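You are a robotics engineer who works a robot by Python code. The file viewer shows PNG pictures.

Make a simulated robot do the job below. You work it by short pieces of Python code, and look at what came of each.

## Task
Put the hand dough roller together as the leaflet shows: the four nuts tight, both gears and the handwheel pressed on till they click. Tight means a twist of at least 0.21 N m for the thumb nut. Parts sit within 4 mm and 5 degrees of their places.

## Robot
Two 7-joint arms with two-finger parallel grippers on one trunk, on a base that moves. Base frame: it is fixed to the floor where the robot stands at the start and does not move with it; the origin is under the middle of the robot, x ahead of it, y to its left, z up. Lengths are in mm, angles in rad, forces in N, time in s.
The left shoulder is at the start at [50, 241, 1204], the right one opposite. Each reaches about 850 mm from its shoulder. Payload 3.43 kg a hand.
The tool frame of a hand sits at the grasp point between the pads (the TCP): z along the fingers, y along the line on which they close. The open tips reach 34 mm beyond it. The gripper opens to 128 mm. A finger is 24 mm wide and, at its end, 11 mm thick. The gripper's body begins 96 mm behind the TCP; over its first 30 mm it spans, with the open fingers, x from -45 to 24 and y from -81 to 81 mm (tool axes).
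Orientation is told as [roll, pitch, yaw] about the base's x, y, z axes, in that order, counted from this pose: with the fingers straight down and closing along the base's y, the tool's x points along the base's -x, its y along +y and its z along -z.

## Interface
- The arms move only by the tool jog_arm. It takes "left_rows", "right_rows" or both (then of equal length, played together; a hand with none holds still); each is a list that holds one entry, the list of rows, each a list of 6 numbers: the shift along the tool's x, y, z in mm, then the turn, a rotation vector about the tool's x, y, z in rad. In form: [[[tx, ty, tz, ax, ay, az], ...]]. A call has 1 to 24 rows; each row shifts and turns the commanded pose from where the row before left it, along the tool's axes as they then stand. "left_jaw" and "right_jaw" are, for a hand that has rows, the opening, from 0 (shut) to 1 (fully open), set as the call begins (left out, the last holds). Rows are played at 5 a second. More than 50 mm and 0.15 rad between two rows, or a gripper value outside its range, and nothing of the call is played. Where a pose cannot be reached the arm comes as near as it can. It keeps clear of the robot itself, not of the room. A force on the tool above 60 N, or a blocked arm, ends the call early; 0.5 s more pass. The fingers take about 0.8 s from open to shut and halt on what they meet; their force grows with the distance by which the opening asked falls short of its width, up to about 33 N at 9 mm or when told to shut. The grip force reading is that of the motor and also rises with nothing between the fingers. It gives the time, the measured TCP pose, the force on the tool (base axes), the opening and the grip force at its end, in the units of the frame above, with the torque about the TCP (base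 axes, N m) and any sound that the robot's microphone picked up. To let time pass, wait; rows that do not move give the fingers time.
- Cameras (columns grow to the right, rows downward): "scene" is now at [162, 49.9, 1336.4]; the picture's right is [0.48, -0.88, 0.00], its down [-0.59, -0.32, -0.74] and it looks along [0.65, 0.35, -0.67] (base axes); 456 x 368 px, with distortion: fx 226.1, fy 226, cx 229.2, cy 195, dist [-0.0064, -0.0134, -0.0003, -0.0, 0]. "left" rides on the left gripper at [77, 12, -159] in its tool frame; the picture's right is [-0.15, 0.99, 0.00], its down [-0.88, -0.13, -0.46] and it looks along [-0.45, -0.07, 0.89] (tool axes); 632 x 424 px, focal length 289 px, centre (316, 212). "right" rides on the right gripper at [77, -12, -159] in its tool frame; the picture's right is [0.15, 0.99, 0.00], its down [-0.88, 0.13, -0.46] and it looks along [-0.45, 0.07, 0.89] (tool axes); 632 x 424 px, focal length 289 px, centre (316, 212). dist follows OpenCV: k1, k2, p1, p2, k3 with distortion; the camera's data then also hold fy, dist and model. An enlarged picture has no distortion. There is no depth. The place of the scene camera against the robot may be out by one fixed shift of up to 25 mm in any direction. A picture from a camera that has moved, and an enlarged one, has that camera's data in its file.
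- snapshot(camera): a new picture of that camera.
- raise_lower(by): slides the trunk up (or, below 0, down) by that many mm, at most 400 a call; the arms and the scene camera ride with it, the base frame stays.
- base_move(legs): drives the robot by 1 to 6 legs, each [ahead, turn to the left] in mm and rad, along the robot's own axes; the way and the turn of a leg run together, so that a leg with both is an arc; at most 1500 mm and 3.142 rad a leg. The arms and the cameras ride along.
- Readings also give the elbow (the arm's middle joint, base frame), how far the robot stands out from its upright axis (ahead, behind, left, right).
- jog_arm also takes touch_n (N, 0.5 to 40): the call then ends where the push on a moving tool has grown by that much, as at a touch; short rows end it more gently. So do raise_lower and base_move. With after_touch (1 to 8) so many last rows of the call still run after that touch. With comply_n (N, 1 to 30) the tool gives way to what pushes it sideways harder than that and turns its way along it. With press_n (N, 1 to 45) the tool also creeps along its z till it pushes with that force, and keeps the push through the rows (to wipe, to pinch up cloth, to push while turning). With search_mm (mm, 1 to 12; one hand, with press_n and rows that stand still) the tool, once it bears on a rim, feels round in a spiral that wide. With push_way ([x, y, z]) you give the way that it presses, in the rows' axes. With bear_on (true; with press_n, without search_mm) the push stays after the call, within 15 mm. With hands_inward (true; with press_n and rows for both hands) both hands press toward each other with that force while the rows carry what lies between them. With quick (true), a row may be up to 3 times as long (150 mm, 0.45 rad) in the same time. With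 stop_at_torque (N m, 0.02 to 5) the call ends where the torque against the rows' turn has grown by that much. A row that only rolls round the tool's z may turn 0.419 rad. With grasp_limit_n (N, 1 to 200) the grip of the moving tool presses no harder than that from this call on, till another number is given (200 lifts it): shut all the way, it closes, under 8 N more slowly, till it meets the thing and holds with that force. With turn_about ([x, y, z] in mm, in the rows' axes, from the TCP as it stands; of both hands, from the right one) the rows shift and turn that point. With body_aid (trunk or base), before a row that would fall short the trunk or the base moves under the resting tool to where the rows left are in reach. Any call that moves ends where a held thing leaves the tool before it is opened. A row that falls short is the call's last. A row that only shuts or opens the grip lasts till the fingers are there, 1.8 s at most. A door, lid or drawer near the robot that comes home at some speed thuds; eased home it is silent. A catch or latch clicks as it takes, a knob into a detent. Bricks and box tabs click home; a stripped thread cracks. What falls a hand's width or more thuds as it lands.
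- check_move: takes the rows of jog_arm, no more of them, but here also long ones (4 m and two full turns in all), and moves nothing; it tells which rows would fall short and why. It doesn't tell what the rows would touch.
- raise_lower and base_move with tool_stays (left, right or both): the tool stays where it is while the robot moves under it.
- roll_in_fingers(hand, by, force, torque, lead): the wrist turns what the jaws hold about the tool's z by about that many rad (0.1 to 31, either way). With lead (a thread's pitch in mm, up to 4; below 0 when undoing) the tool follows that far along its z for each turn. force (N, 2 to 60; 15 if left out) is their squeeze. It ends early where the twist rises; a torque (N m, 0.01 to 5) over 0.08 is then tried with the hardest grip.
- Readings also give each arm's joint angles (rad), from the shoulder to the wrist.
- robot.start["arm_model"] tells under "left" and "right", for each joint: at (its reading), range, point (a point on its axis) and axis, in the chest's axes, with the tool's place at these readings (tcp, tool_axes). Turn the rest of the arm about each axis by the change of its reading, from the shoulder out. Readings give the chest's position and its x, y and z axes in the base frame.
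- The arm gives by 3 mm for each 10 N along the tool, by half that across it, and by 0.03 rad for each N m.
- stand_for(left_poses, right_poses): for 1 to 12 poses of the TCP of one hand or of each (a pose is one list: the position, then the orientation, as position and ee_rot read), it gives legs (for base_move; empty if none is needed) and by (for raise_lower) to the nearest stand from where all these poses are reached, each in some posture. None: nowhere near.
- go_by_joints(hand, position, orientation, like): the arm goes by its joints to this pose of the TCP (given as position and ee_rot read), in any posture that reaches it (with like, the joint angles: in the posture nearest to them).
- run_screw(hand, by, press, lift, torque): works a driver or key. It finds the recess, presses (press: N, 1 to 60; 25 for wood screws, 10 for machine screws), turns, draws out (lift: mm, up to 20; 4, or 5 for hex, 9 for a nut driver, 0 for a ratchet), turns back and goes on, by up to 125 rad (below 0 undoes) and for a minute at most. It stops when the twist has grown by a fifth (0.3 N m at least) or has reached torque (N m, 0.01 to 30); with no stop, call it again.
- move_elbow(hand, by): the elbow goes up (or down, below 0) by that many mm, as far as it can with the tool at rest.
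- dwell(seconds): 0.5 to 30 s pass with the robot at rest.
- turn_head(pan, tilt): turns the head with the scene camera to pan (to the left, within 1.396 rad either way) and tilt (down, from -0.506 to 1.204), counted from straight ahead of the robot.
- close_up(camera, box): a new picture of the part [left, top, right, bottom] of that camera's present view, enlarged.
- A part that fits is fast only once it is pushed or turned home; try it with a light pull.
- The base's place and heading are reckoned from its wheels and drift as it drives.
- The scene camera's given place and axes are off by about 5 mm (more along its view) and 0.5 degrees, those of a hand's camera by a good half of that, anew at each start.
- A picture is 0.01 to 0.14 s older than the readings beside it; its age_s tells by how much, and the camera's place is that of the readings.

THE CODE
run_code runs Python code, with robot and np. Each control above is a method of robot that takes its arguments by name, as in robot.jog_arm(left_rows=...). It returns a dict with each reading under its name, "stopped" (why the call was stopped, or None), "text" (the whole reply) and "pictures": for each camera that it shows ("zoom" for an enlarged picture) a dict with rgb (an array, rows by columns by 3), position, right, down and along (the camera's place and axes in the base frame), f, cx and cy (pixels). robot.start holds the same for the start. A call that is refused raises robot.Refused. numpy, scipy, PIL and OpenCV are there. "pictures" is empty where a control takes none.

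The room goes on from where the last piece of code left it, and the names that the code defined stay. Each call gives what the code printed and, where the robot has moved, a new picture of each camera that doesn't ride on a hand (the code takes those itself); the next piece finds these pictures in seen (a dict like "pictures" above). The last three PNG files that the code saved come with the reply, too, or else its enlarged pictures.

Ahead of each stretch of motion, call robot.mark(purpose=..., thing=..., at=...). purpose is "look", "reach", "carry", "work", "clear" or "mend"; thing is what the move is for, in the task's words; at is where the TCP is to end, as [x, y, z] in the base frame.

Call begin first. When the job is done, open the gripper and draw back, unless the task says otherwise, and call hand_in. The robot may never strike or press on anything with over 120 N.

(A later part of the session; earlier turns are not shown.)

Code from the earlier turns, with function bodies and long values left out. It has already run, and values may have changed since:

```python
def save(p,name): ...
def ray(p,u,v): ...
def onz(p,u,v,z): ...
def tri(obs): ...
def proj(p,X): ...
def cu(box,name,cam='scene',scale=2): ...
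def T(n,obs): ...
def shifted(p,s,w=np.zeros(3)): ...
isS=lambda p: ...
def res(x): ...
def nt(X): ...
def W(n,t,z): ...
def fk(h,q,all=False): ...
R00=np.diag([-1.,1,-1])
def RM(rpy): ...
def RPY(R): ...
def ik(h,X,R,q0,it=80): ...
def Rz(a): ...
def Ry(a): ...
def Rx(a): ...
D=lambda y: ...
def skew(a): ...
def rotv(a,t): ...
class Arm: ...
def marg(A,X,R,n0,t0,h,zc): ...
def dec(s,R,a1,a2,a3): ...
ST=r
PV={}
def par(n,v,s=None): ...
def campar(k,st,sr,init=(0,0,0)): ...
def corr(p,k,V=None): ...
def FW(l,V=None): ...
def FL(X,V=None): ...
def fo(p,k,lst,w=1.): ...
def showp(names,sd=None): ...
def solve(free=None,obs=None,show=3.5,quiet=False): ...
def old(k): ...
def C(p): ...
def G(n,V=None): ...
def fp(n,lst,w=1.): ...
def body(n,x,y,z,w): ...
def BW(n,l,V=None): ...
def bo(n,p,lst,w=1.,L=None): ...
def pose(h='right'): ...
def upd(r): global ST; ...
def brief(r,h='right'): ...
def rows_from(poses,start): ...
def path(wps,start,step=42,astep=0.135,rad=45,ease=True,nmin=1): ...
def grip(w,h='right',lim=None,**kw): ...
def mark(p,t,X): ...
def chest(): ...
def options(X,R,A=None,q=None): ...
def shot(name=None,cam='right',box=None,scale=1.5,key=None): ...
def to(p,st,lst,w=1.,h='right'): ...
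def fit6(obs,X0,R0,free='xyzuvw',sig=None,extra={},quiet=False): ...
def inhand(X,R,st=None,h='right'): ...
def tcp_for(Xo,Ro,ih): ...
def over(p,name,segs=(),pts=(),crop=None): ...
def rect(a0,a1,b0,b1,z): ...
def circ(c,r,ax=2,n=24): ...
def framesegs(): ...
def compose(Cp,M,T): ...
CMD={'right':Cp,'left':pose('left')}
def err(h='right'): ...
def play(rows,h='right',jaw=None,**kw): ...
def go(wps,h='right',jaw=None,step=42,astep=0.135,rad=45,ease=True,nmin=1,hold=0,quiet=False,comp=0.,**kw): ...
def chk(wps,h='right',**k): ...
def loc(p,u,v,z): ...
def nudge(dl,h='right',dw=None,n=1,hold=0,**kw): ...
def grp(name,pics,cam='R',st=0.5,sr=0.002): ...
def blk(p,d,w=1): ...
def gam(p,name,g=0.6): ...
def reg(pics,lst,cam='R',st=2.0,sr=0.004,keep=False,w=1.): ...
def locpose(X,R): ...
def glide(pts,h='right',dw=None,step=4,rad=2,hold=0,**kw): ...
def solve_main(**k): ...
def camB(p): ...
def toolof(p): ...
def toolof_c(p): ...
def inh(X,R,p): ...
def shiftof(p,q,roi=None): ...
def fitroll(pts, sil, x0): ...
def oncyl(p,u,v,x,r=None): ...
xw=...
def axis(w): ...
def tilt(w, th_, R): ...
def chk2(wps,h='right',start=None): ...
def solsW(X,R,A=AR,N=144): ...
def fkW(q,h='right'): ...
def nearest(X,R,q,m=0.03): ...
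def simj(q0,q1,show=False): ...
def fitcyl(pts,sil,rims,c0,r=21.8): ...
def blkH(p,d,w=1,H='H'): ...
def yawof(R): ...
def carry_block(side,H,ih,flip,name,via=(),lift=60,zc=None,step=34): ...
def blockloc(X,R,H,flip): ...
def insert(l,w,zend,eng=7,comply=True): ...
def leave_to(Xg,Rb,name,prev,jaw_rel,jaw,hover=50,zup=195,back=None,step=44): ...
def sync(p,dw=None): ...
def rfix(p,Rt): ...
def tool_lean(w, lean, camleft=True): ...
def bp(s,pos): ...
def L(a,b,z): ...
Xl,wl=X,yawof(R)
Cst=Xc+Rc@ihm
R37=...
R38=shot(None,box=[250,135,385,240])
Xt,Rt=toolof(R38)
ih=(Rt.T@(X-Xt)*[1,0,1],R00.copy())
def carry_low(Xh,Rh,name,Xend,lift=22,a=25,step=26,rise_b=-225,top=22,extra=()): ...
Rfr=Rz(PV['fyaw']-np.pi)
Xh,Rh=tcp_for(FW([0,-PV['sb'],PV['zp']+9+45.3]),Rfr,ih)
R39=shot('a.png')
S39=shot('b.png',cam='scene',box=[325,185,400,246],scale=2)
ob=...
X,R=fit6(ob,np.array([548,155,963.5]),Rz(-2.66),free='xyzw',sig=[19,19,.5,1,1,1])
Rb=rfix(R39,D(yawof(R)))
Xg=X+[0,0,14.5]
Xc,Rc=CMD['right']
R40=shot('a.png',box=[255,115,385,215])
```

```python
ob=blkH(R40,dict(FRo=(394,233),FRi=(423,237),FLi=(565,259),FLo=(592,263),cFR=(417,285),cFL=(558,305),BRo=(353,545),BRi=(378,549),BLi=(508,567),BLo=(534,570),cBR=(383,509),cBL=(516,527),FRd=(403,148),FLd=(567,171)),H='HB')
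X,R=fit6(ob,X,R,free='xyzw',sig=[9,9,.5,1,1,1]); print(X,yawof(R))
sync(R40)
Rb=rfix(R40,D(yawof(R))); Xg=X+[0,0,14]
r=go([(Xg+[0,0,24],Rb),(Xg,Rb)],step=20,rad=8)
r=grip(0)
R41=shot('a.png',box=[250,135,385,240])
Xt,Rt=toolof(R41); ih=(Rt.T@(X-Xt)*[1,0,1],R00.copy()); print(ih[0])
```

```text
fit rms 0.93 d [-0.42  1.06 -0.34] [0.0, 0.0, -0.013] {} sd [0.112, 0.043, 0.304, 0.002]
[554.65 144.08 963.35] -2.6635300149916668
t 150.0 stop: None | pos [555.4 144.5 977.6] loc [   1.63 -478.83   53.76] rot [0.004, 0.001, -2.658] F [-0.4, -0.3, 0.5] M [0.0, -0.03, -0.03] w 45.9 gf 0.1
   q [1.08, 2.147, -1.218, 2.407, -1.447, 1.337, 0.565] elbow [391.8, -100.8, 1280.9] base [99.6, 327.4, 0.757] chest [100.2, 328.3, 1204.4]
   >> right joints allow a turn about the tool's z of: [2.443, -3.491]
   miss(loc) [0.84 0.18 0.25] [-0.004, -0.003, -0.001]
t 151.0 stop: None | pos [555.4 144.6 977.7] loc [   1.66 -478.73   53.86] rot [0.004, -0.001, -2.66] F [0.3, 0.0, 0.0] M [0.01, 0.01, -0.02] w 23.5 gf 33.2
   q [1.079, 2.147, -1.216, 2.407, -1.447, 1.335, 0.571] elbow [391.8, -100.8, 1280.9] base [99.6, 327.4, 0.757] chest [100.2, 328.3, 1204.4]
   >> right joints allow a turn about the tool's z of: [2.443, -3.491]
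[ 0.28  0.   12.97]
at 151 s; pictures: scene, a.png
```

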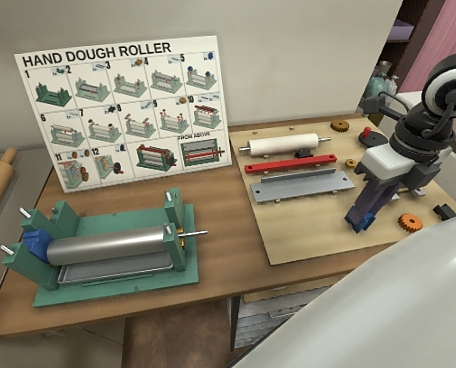

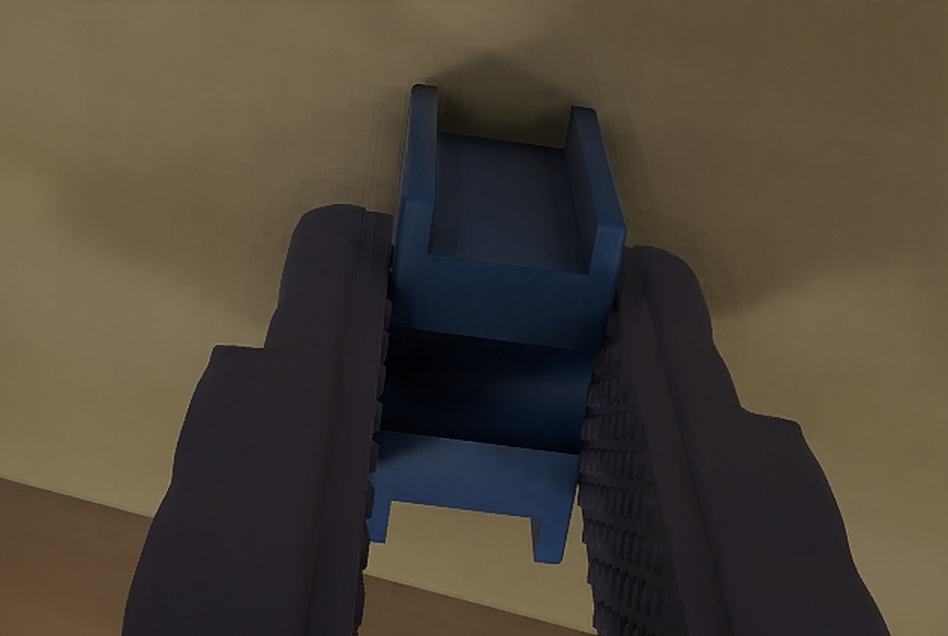

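```python
Rfr=Rz(PV['fyaw']-np.pi)
Xh,Rh=tcp_for(FW([0,-PV['sb'],PV['zp']+9+45.3]),Rfr,ih)
ok=carry_low(Xh,Rh,'second blue spacer block',Xh-[0,0,73],lift=20)
if ok:
    R32a=shot(None,box=[270,95,385,175]); gam(R32a,'a.png')
    R32b=shot(None,box=[255,145,380,255]); gam(R32b,'b.png')
    S32=shot(None,cam='scene',box=[125,160,210,255],scale=2); gam(S32,'c.png',.7)
```

```text
22 rows: every row is in reach
t 153.4 stop: stopped in row 10 (right hand): the held thing left the tool; the commanded pose is now the measured one | pos [ 513.   326.6 1012.1] loc [  14.12 -292.28   88.26] rot [-0.001, -0.001, -2.822] F [-0.6, 0.4, -0.1] M [0.04, 0.01, 0.02] w 0.0 gf 22.3
   q [1.098, 1.278, -0.866, 2.405, -1.473, 1.834, 1.532] elbow [574.3, 42.7, 1166.6] base [99.6, 327.3, 0.757] chest [99.8, 327.4, 1204.1]
   >> right joints allow a turn about the tool's z of: [1.396, -4.538]
   >> stopped in row 10 (right hand): the held thing left the tool; the commanded pose is now the measured one
   miss(loc) [  14.4  -182.31  -90.68] [0.001, 0.001, 0.024]
at 153 s; pictures: scene
```

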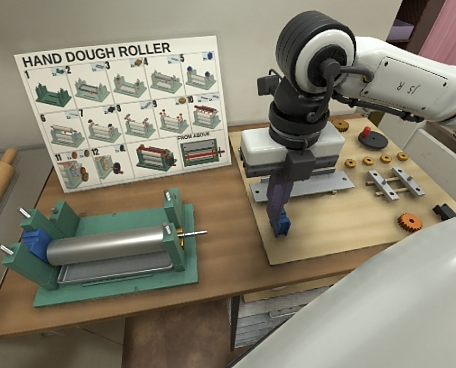

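```python
R42=shot('a.png')
S42=shot('b.png',cam='scene',box=[245,190,325,255],scale=2)
R42a=shot('c.png',box=[290,140,440,250])
```

```text
at 153 s; pictures: a.png, b.png, c.png
```

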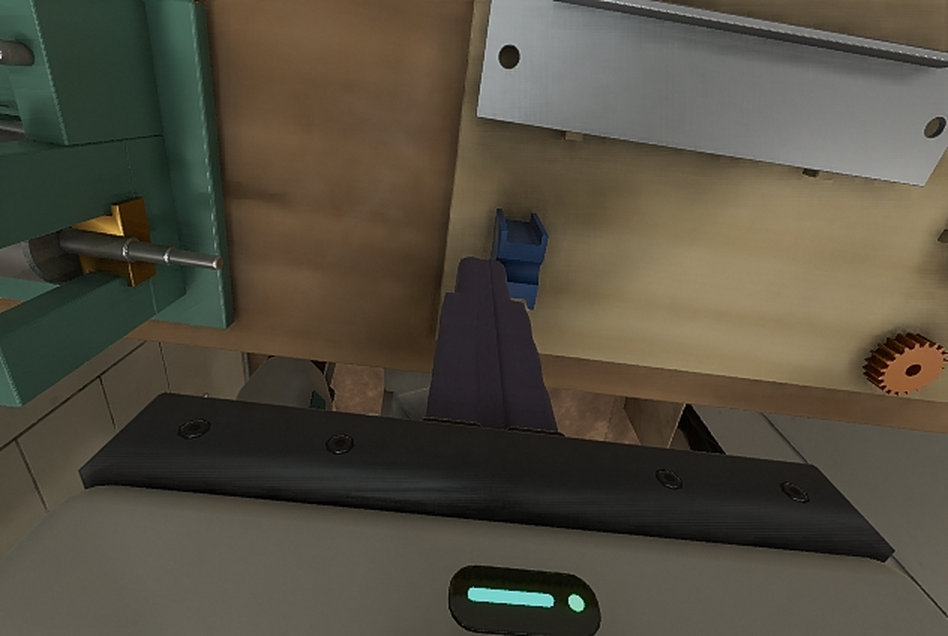

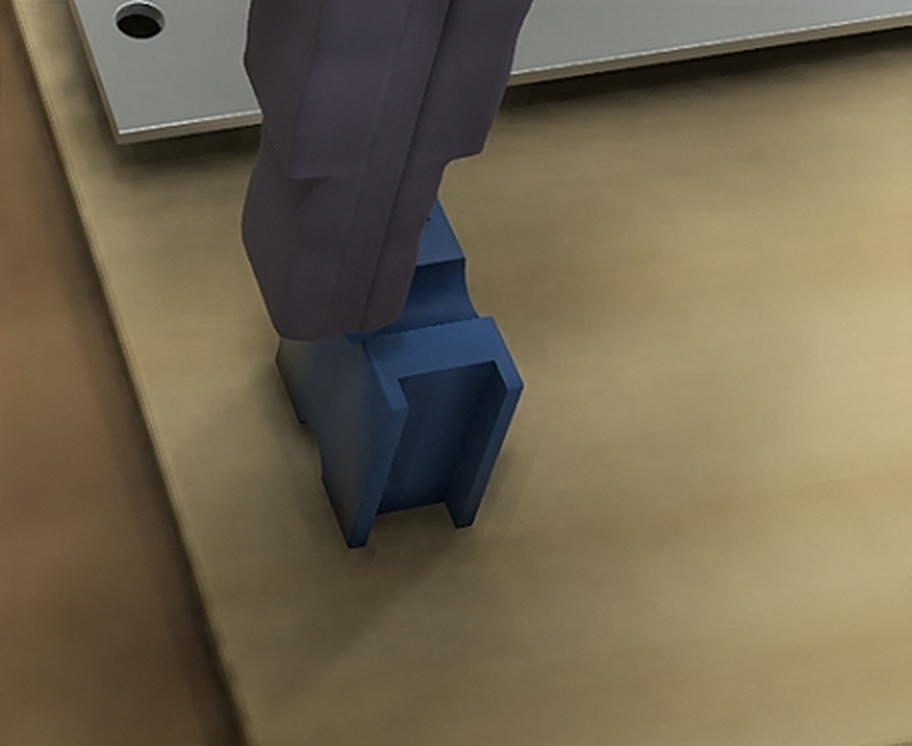

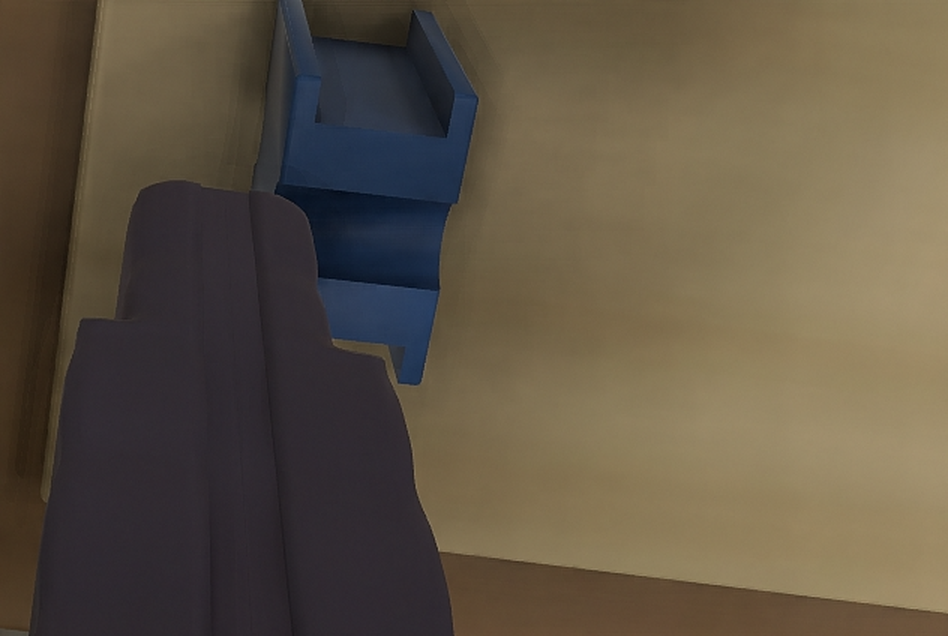

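```python
ob=blkH(R42a,dict(FRo=(296,76),FRi=(321,79),FLi=(454,94),FLo=(479,97),cFR=(315,122),cFL=(447,138),BLi=(398,383),BLo=(421,385),cBL=(406,347),FLd=(432,12)),H='HB')
X,R=fit6(ob,FW([14,-312,39.6]),Rz(-2.82),free='xyzw',sig=[19,19,.5,1,1,1]); print(X,yawof(R),FL(X))
sync(R42a); Rb=rfix(R42a,D(yawof(R))); Xg=X+[0,0,14]
mark('mend','second blue spacer block',Xg)
r=go([(Xg+[0,0,33],Rb)],jaw=46,step=7,ease=False)
if ST['right_width']>42:
    r=go([(Xg,Rb)],step=16)
    r=grip(14.5)
    R43=shot('a.png',box=[250,135,385,240])
    Xt,Rt=toolof(R43); ih=(Rt.T@(X-Xt)*[1,0,1],R00.copy()); print(ih[0])
```

```text
fit rms 0.48 d [-2.21  1.01 -0.02] [0.0, 0.0, 0.025] {} sd [0.118, 0.078, 0.346, 0.002]
[521.05 307.44 963.42] -2.7950157061273204 [  16.24 -312.95   39.58]
t 154.4 stop: None | pos [ 523.4  311.2 1011.8] loc [  19.58 -310.04   87.96] rot [-0.002, -0.003, -2.793] F [-0.8, 0.3, -0.4] M [0.02, 0.01, 0.0] w 46.2 gf 0.0
   q [1.072, 1.372, -0.85, 2.405, -1.463, 1.792, 1.422] elbow [564.6, 17.6, 1181.2] base [99.6, 327.4, 0.757] chest [99.9, 328.1, 1203.3]
   >> right joints allow a turn about the tool's z of: [1.571, -4.363]
   miss(loc) [3.34 2.91 1.38] [0.004, 0.004, 0.003]
t 155.7 stop: None | pos [522.1 309.5 979. ] loc [  17.84 -311.29   55.16] rot [-0.002, -0.003, -2.793] F [0.6, -0.7, -0.5] M [-0.01, 0.04, 0.03] w 46.2 gf 0.1
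   q [0.986, 1.395, -0.902, 2.421, -1.567, 1.702, 1.405] elbow [552.9, 11.5, 1178.0] base [99.6, 327.4, 0.757] chest [99.9, 328.1, 1203.3]
   >> right joints allow a turn about the tool's z of: [1.571, -4.363]
   miss(loc) [1.61 1.66 1.58] [0.004, 0.004, 0.003]
t 156.4 stop: None | pos [522.2 309.4 978.9] loc [  17.91 -311.41   55.06] rot [-0.002, -0.001, -2.793] F [0.6, -0.3, 0.2] M [-0.01, -0.02, 0.06] w 23.1 gf 29.8
   q [0.984, 1.395, -0.902, 2.421, -1.567, 1.702, 1.407] elbow [552.9, 11.5, 1178.0] base [99.6, 327.4, 0.757] chest [99.9, 328.1, 1203.3]
   >> right joints allow a turn about the tool's z of: [1.571, -4.363]
[-1.87  0.   14.13]
at 156 s; pictures: scene, a.png
```

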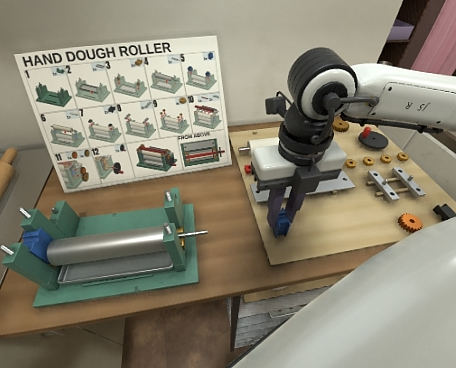

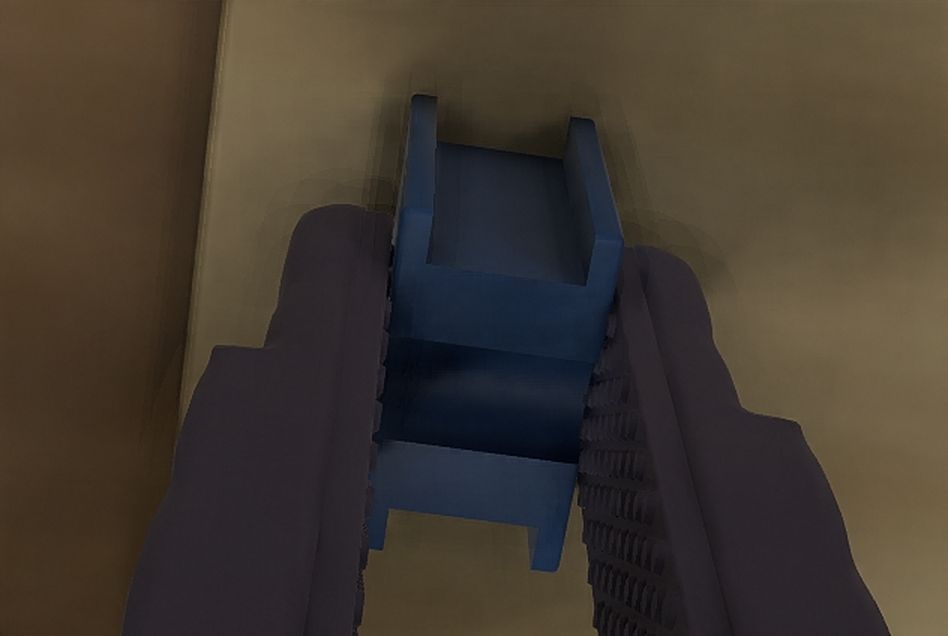

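```python
Rfr=Rz(PV['fyaw']-np.pi)
Xh,Rh=tcp_for(FW([0,-PV['sb'],PV['zp']+9+45.3]),Rfr,ih)
X0,R0_=CMD['right']
mark('carry','second blue spacer block',Xh-[0,0,73])
r=go([(X0+[0,0,16],R0_),(FW([6,-222,74]),Rh)],step=20,rad=10)
R44=shot('a.png',box=[250,135,385,240]); print(shiftof(R43,R44,(400,250,600,520)))
```

```text
t 158.3 stop: None | pos [ 486.3  395.3 1000.7] loc [   8.59 -218.78   76.86] rot [-0.004, 0.002, -2.84] F [0.1, -0.2, -0.7] M [0.03, 0.01, -0.01] w 23.1 gf 30.2
   q [1.292, 1.007, -1.129, 2.328, -1.541, 1.819, 1.751] elbow [606.6, 130.2, 1160.6] base [99.6, 327.4, 0.757] chest [99.9, 328.1, 1202.9]
   >> right joints allow a turn about the tool's z of: [1.222, -4.712]
   miss(loc) [2.59 3.22 2.86] [0.004, -0.002, 0.006]
((-0.2485108618420213, 0.08193502980222434), 0.3410125527911716)
at 158 s; pictures: scene, a.png
```

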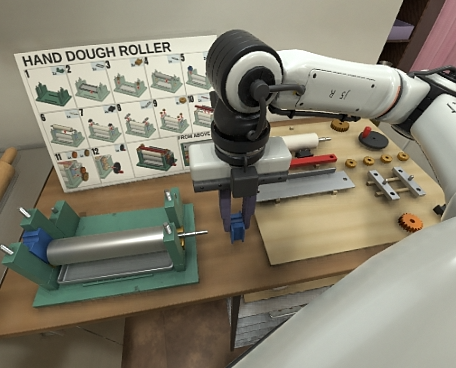

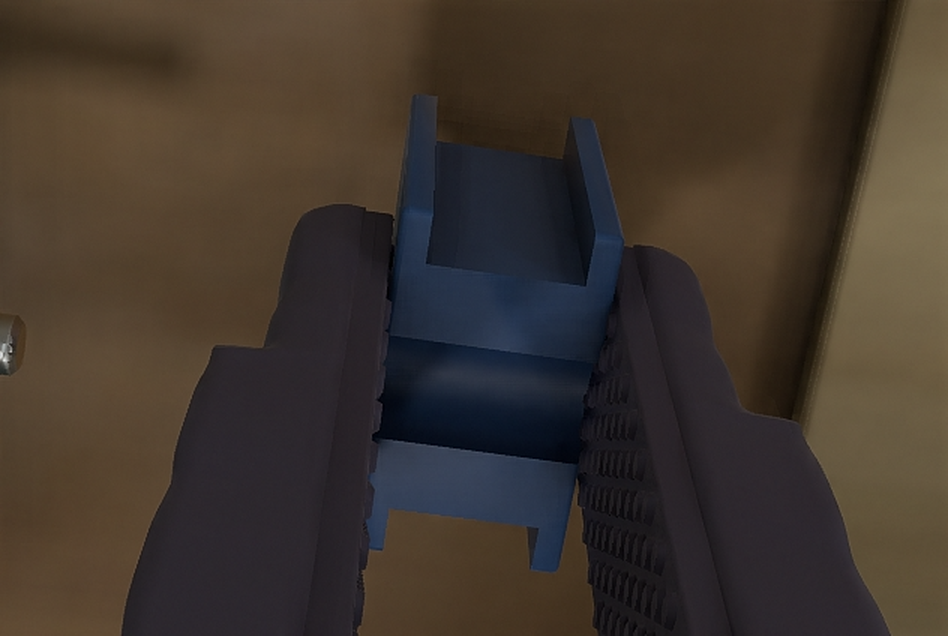

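```python
sync(R44)
zt=FL(Xh)[2]+20
wp=[(FW([FL(Xh)[0],-200,zt]),Rh),(Xh+[0,0,20],Rh),(Xh,Rh)]
r=chk(wp+[(Xh-[0,0,73],Rh)],step=22)
if 'every row' in r['text']:
  r=go(wp,step=22,rad=[35,10])
  if not r['stopped']:
    R32a=shot(None,box=[270,95,385,175]); gam(R32a,'a.png')
    R32b=shot(None,box=[255,145,380,255]); gam(R32b,'b.png')
    S32=shot(None,cam='scene',box=[125,160,210,255],scale=2); gam(S32,'c.png',.7)
```

```text
15 rows: every row is in reach
t 161.0 stop: None | pos [ 448.7  496.6 1102.6] loc [   2.13 -110.92  178.76] rot [-0.004, 0.002, -2.84] F [0.4, -0.1, 0.2] M [0.02, 0.04, 0.02] w 23.1 gf 30.0
   q [1.862, 0.627, -1.445, 1.986, -1.234, 1.738, 1.861] elbow [598.6, 239.5, 1279.1] base [99.6, 327.4, 0.757] chest [100.0, 328.0, 1203.2]
   >> right joints allow a turn about the tool's z of: [1.222, -4.887]
   miss(loc) [ 0.26 -0.96 -1.33] [0.004, -0.002, 0.006]
at 161 s; pictures: scene, a.png, b.png, c.png
```

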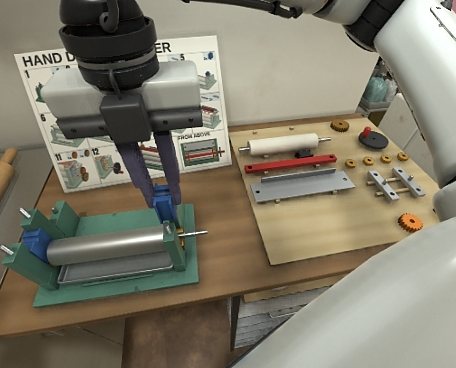

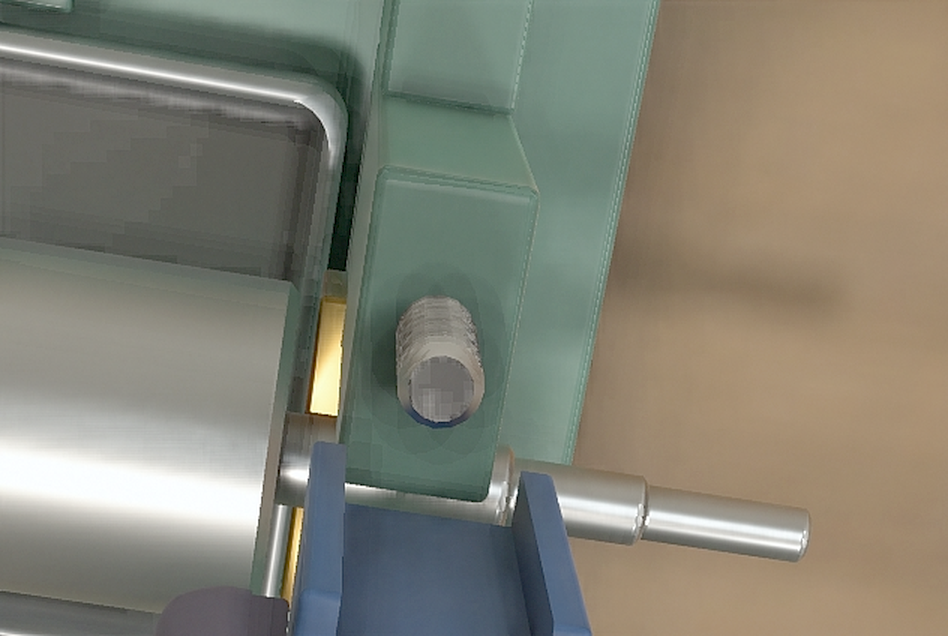

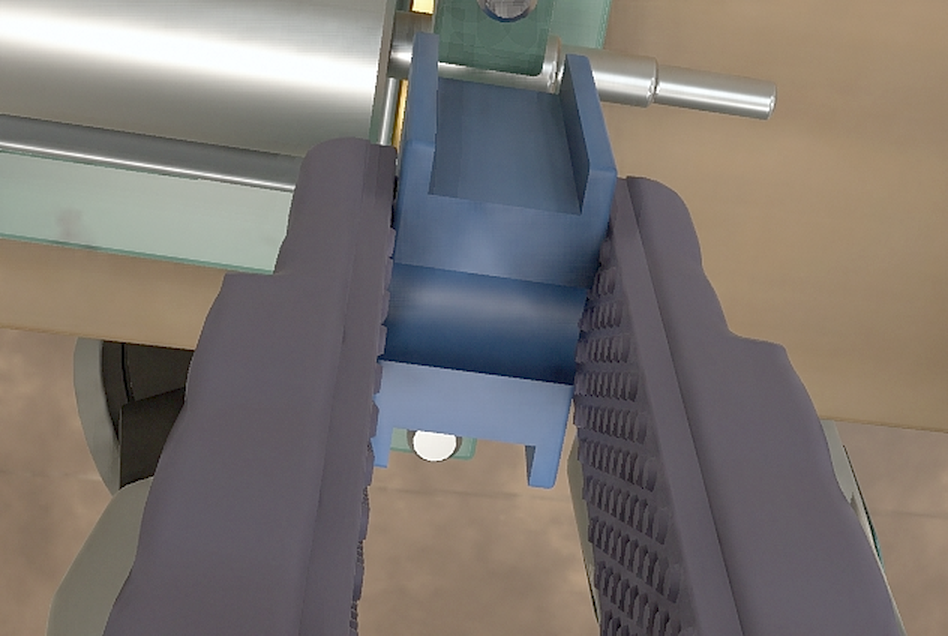

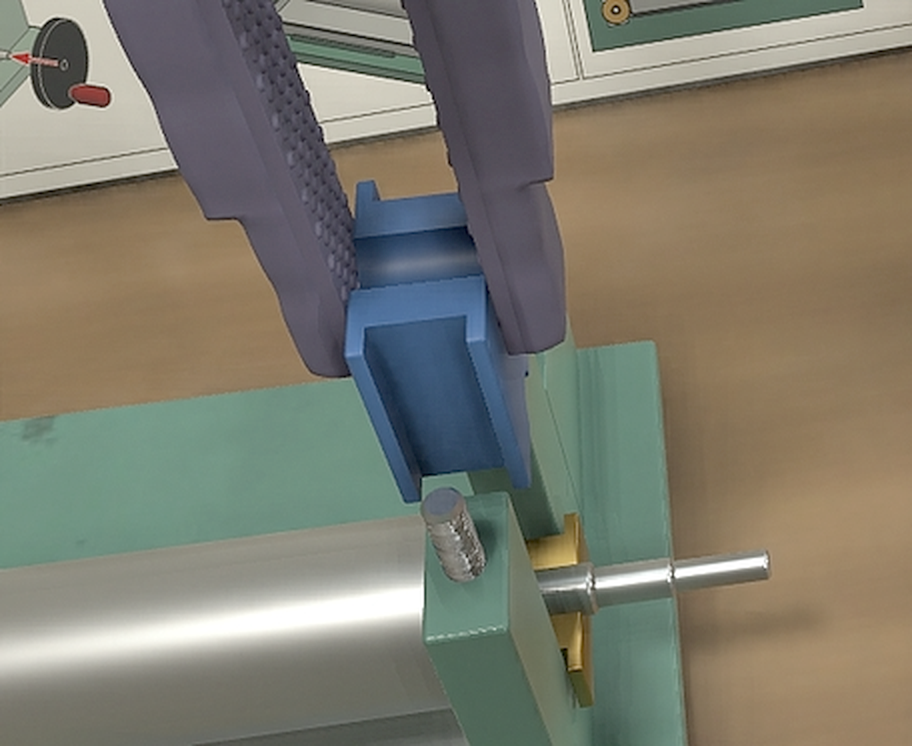

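```python
reg([R32a,R32b],[(R32a,'a2,RI,zp',378,165),(R32a,'a2,RO,zp',540,188),(R32a,'a1,RO,zp',486,503),(R32a,'sa,-sb,zs',440,389),(R32a,'a2,RI,zr',383,93),(R32a,'a2,RO,zr',511,113),(R32b,'-sa,-sb,zs',434,440),(R32b,'-a2,RO,zp',473,462)],w=.6)
reg([S32],[(S32,'-sa,-sb,zs',443,502),(S32,'-a2,RI,zp',423,641),(S32,'-a2,RO,zp',510,631),(S32,'-a1,RO,zp',506,492),(S32,'ab2,-br,0',655,341)],cam='S1',w=.6)
ob=blkH(R32b,dict(FRo=(406,141),FRi=(436,146),FLi=(589,169),FLo=(617,172),cFR=(429,193),cFL=(580,214),BRi=(388,467),BLi=(527,486),BLo=(554,488),cBR=(393,427),cBL=(535,445),FRd=(415,31),FLd=(588,56)),.6,H='HB')+blkH(S32,dict(BRo=(344,358),BLo=(488,341),BRd=(402,502),BLd=(532,487),FRo=(356,182)),.4,H='HB')
X,R=fit6(ob,FW([0,-110,165]),Rz(PV['fyaw']-np.pi),sig=[9,9,9,.01,.01,.1])
l,w=blockloc(X,R,45.3,True); ih=inh(X,R,R32b)
if np.hypot(l[0],l[1]+110)<4:
    ok=insert(l,w,48)
    R45=shot(None,box=[240,100,400,260]); gam(R45,'a.png')
    S45=shot(None,cam='scene',box=[125,180,225,280],scale=2); gam(S45,'b.png',.7)
```

```text
rms 0.99
h29 cam shift loc [ 1.02 -0.95 -1.35] rot [-0.0062, -0.0025, -0.0002]
rms 0.67
h30 cam shift loc [ 0.32 -0.13 -0.72] rot [0.0011, -0.0016, -0.0008]
fit rms 0.7 d [-0.66  1.54 -1.97] [-0.007, 0.002, -0.002] {} sd [0.097, 0.061, 0.21, 0.003, 0.004, 0.003]
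bottom loc [   0.74 -111.22  117.73] rot [0.007, -0.002, -0.002]
in hand [-0.47  0.21 13.99] [0.001, 0.006, 0.007]
t 162.3 stop: None | pos [ 449.6  497.  1087.7] loc [   3.11 -110.8   163.86] rot [0.006, -0.001, -2.841] F [-1.0, -0.1, -1.4] M [0.03, 0.04, -0.02] w 23.1 gf 30.3
   q [1.838, 0.625, -1.464, 1.997, -1.26, 1.721, 1.864] elbow [598.4, 242.6, 1275.6] base [99.6, 327.4, 0.757] chest [99.8, 328.1, 1203.2]
   >> right joints allow a turn about the tool's z of: [1.222, -4.887]
   moved(loc) [  0.98   0.12 -14.9 ] [-0.01, 0.003, -0.001] F loc [-0.99  0.2  -1.4 ] M loc [ 0.04  0.03 -0.02]
t 163.7 stop: None | pos [ 450.   496.7 1040.1] loc [   3.41 -111.2   116.26] rot [0.003, -0.002, -2.839] F [-0.9, 2.2, 1.0] M [0.09, 0.01, -0.04] w 23.1 gf 30.1
   q [1.751, 0.642, -1.52, 2.054, -1.368, 1.644, 1.88] elbow [604.5, 240.4, 1248.3] base [99.6, 327.4, 0.757] chest [99.9, 328.4, 1203.2]
   >> right joints allow a turn about the tool's z of: [1.571, -4.887]
   moved(loc) [  0.3  -0.4 -47.6] [0.003, 0.001, 0.002] F loc [-0.22  2.37  1.  ] M loc [ 0.09 -0.02 -0.04]
t 165.0 stop: stopped in row 4 (right hand): the force on the tool changed by as much as was asked; the commanded pose now lies on the row's line, as far along as the tool got | pos [ 448.9  497.6 1033.7] loc [   2.61 -110.02  109.86] rot [0.004, 0.0, -2.838] F [-0.8, 0.7, 0.2] M [0.03, 0.0, -0.03] w 23.1 gf 30.1
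   q [1.737, 0.641, -1.531, 2.058, -1.388, 1.635, 1.883] elbow [604.8, 240.9, 1245.9] base [99.6, 327.4, 0.757] chest [99.8, 328.1, 1203.2]
   >> right joints allow a turn about the tool's z of: [1.047, -4.887]
   >> stopped in row 4 (right hand): the force on the tool changed by as much as was asked; the commanded pose now lies on the row's line, as far along as the tool got
   moved(loc) [-0.79  1.18 -6.4 ] [-0.001, -0.002, 0.001] F loc [-0.56  0.9   0.2 ] M loc [ 0.03 -0.01 -0.03]
at 165 s; pictures: scene, a.png, b.png
```

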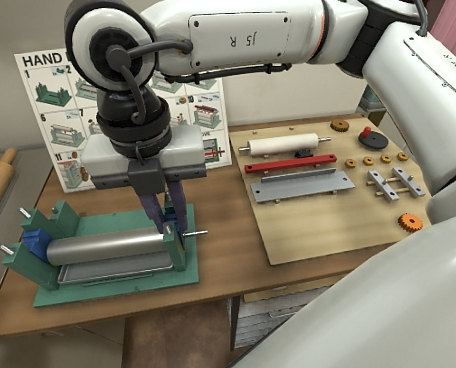

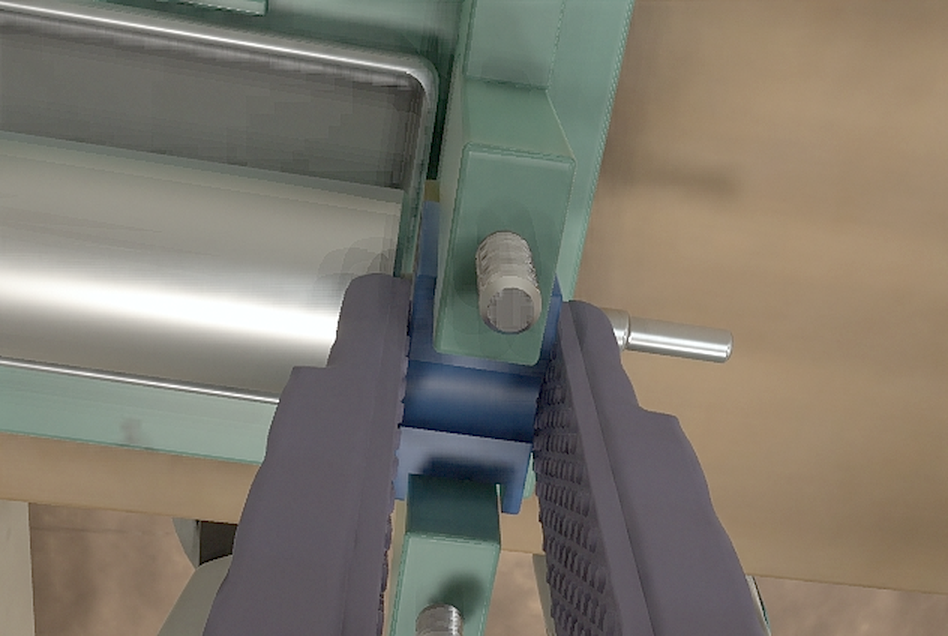

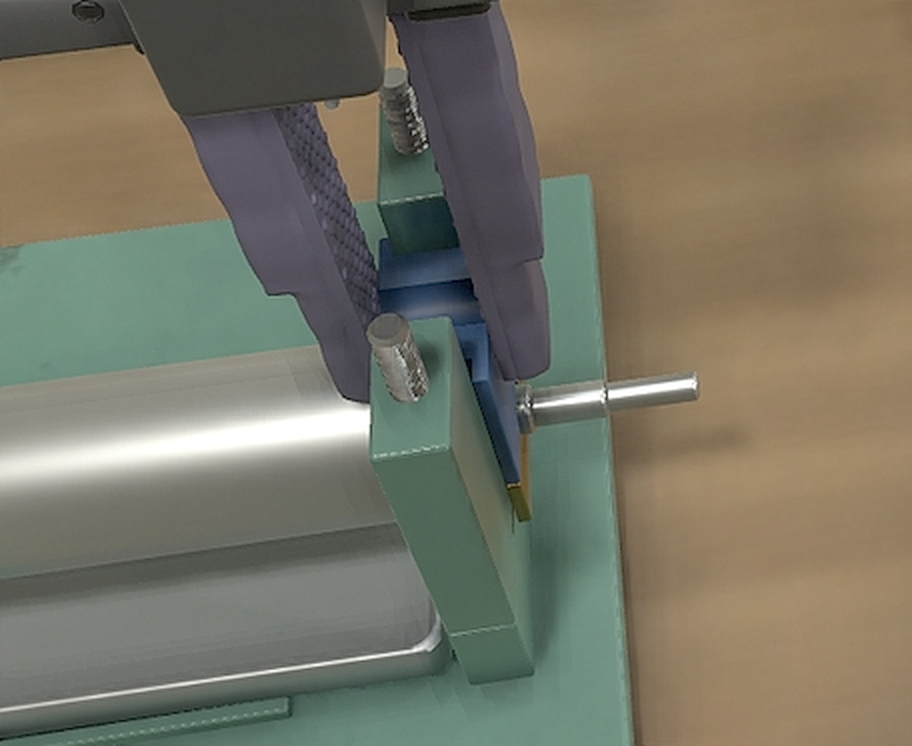

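```python
cw=xw[:3]+axis(xw[3])*(-95.5-1.5); cw[2]=940
Rw=D(xw[3]-np.pi/2); Xg=cw+[0,0,16]
Rp=D(PV['fyaw']-np.pi/2)
Xc,Rc=CMD['right']; l=FL(Xc)
wp=[(FW([l[0],l[1],188]),Rc),(FW([60,-270,180]),D(-2.1)),(Xg+[-25,10,125],D(-1.4)),(Xg+[0,0,80],Rw)]
back=[(Xg,Rw),(Xg+[0,0,55],Rw),(np.array(W(700,30,1020)),Rw),(FW([10,-300,192]),Rp),(FW([0,-2,192]),Rp),(FW([0,-2,110]),Rp)]
r=chk(wp+back)
if 'every row' in r['text']:
    mark('clear','second blue spacer block',wp[0][0]); grip(42)
    r=go([(FW([l[0],l[1],150]),Rc)],ease=False,step=22,quiet=True)
    mark('reach','white roller',Xg)
    r=go(wp,jaw=57,rad=[25,70,30])
    R46=shot('a.png'); R46a=shot('b.png',box=[190,0,450,175]); R46b=shot('c.png',box=[170,150,400,300])
```

```text
33 rows: every row is in reach
t 165.7 stop: None | pos [ 449.7  495.4 1032.6] loc [   2.74 -112.36  108.76] rot [0.004, 0.0, -2.838] F [0.2, 0.2, -0.8] M [-0.02, -0.02, 0.02] w 42.3 gf 0.1
   q [1.737, 0.644, -1.531, 2.061, -1.386, 1.635, 1.883] elbow [604.9, 240.1, 1246.2] base [99.6, 327.4, 0.757] chest [99.9, 328.1, 1203.2]
   >> right joints allow a turn about the tool's z of: [1.047, -4.887]
t 169.9 stop: None | pos [ 783.   295.1 1035.9] loc [ 263.23 -401.07  112.06] rot [-0.002, -0.003, -1.248] F [0.0, -0.5, -0.1] M [0.02, -0.02, -0.03] w 57.4 gf 0.1
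   q [1.559, 1.199, -1.337, 1.367, -1.621, 1.789, -0.974] elbow [591.7, 74.8, 1209.5] base [99.6, 327.4, 0.757] chest [98.6, 328.1, 1206.5]
   >> right joints allow a turn about the tool's z of: [3.84, -1.92]
   miss(loc) [-1.7  -1.84 -0.1 ] [-0.003, 0.002, -0.001]
at 170 s; pictures: scene, a.png, b.png, c.png
```

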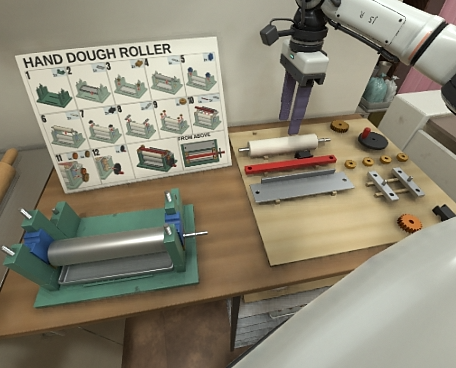

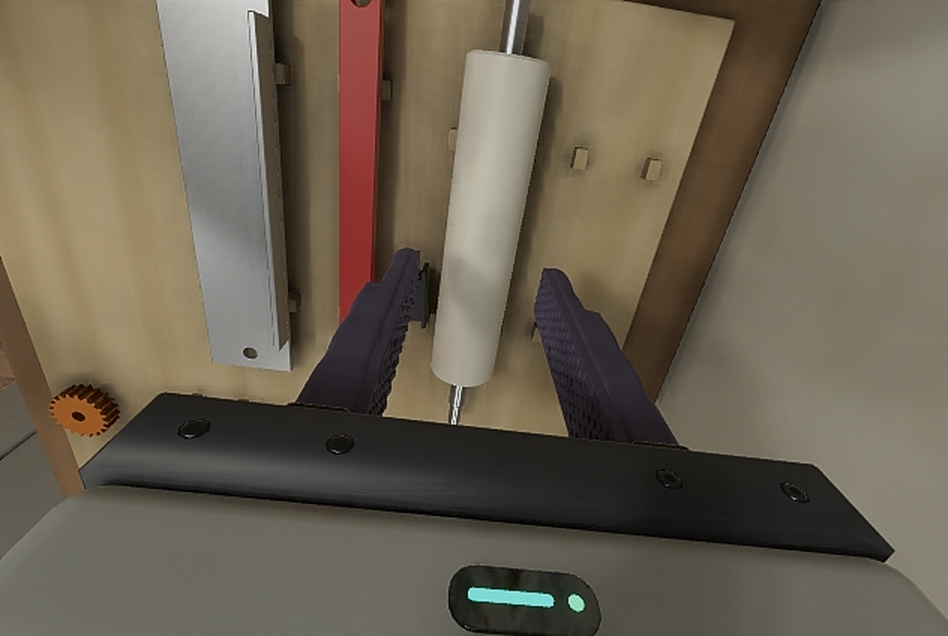

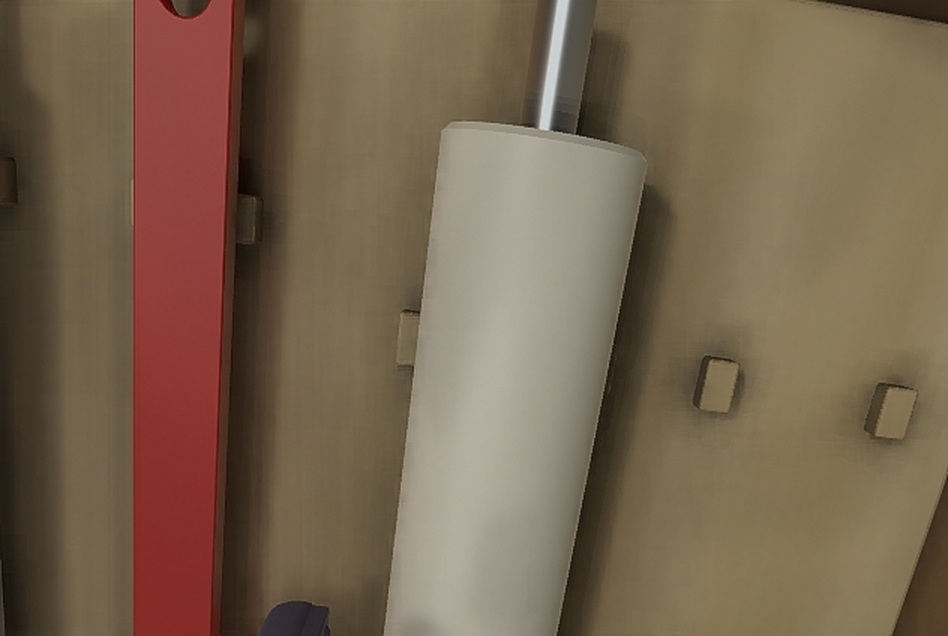

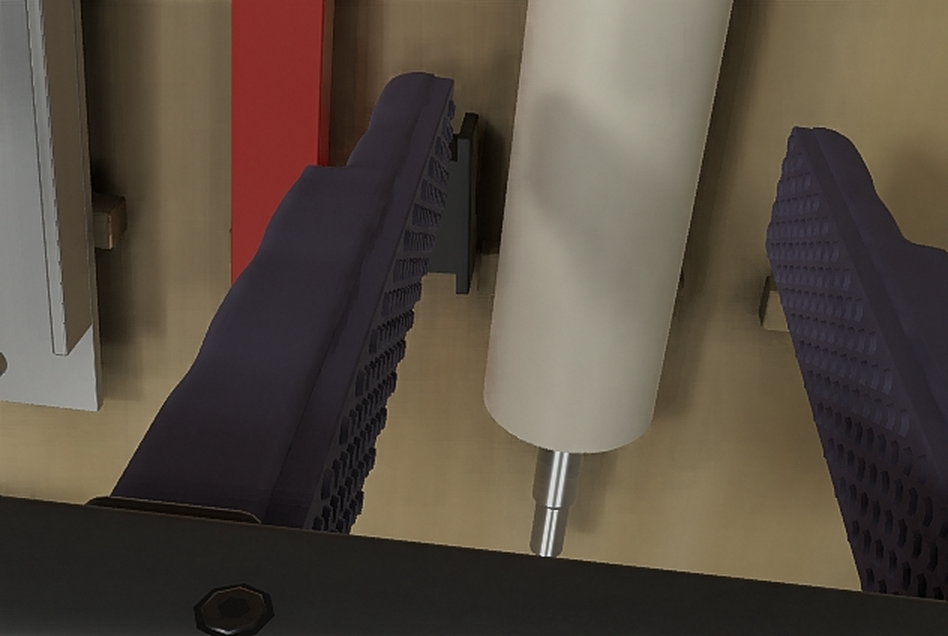

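```python
x=fitcyl([],[(R46a,440,140),(R46a,385,625),(R46a,647,168),(R46a,568,625),(R46b,527,8),(R46b,484,390),(R46b,731,8),(R46b,654,412)],[(R46a,95.5,20.3,548,131),(R46b,-95.5,20.3,575,452)],FL(cw),r=21.8)
cw2=FW(x[:3]); ww=PV['fyaw']+x[3]; print(cw2,cw,ww)
sync(R46a); Rw=rfix(R46a,D(ww-np.pi/2)); Xg=cw2-axis(ww)*1.5; Xg[2]=955.5
mark('reach','white roller',Xg)
r=go([(Xg+[0,0,48],Rw),(Xg,Rw)],step=22,rad=10)
r=grip(33.5)
mark('carry','white roller',FW([0,-1.5,109]))
r=go([(Xg+[0,0,14],Rw)],step=7,hold=2)
R47=shot('a.png')
```

```text
centre loc [ 264.9  -399.13   17.61] yaw,pitch [0.0326, 0.0158] res [-0.0, 0.0, -0.0, 9.0, 1.0, 1.0, -1.0, 0.0, -0.0, 0.0]
[784.03 297.44 941.45] [784.09 297.36 940.  ] 0.32816281966971206
t 171.2 stop: None | pos [783.  298.7 954.6] loc [ 264.28 -397.62   30.76] rot [-0.002, -0.003, -1.249] F [0.6, -0.1, 0.4] M [0.04, 0.03, 0.04] w 57.4 gf 0.0
   q [1.431, 1.213, -1.428, 1.388, -1.621, 1.578, -0.962] elbow [588.8, 71.9, 1192.9] base [99.6, 327.4, 0.757] chest [98.7, 328.1, 1206.6]
   >> right joints allow a turn about the tool's z of: [3.84, -1.92]
   miss(loc) [-0.66  3.01 -0.9 ] [-0.006, 0.005, -0.005]
t 171.9 stop: None | pos [784.1 298.1 955.1] loc [ 265.16 -398.52   31.26] rot [0.0, -0.003, -1.249] F [-0.2, 1.0, 0.4] M [0.04, -0.06, -0.01] w 43.0 gf 33.0
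   q [1.431, 1.211, -1.428, 1.388, -1.623, 1.576, -0.96] elbow [588.8, 71.9, 1192.9] base [99.6, 327.4, 0.757] chest [98.8, 328.2, 1206.6]
   >> right joints allow a turn about the tool's z of: [3.84, -1.92]
t 173.0 stop: None | pos [784.2 297.8 969.4] loc [ 265.17 -398.83   45.56] rot [-0.002, -0.003, -1.249] F [-0.4, 0.4, -5.5] M [-0.01, 0.02, 0.0] w 43.0 gf 32.6
   q [1.456, 1.208, -1.414, 1.379, -1.621, 1.614, -0.967] elbow [589.7, 70.3, 1192.0] base [99.6, 327.4, 0.757] chest [100.2, 327.9, 1206.3]
   >> right joints allow a turn about the tool's z of: [3.84, -1.92]
   miss(loc) [ 0.22  1.8  -0.1 ] [-0.006, 0.005, -0.005]
at 173 s; pictures: scene, a.png
```

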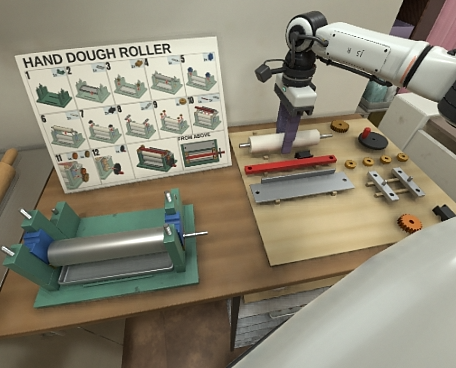

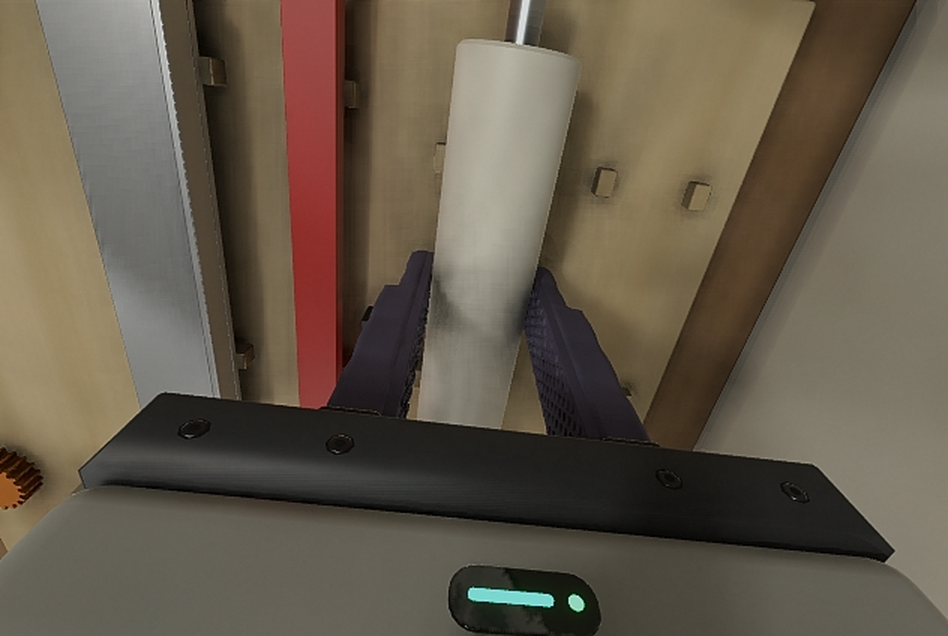

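```python
wp=[(Xg+[0,0,52],Rw),(np.array(W(715,25,1012)),Rw),(FW([45,-290,185]),Rp),(FW([0,-150,186]),Rp),(FW([0,-1,186]),Rp),(FW([0,-1,156]),Rp)]
r=chk(wp+[(FW([0,-1,109]),Rp)],step=24)
if 'every row' in r['text']:
    r=go(wp,step=24,rad=[18,50,40,50,14])
    R48=shot('a.png')
    R48a=shot(None,box=[255,0,455,100]); gam(R48a,'b.png')
    S48=shot('c.png',cam='scene',box=[0,150,240,300],scale=2)
```

```text
30 rows: every row is in reach
t 179.4 stop: None | pos [ 417.2  603.8 1080.8] loc [  3.23   0.81 156.96] rot [-0.003, -0.004, -1.281] F [0.7, 0.3, -5.4] M [0.0, -0.01, -0.02] w 43.0 gf 33.4
   q [1.794, 0.274, -1.48, 1.63, -1.342, 1.71, 0.281] elbow [559.8, 346.1, 1273.3] base [99.6, 327.4, 0.757] chest [99.1, 328.9, 1202.4]
   >> right joints allow a turn about the tool's z of: [2.793, -3.316]
   miss(loc) [3.23 1.81 0.96] [-0.004, 0.003, -0.006]
at 179 s; pictures: scene, a.png, b.png, c.png
```

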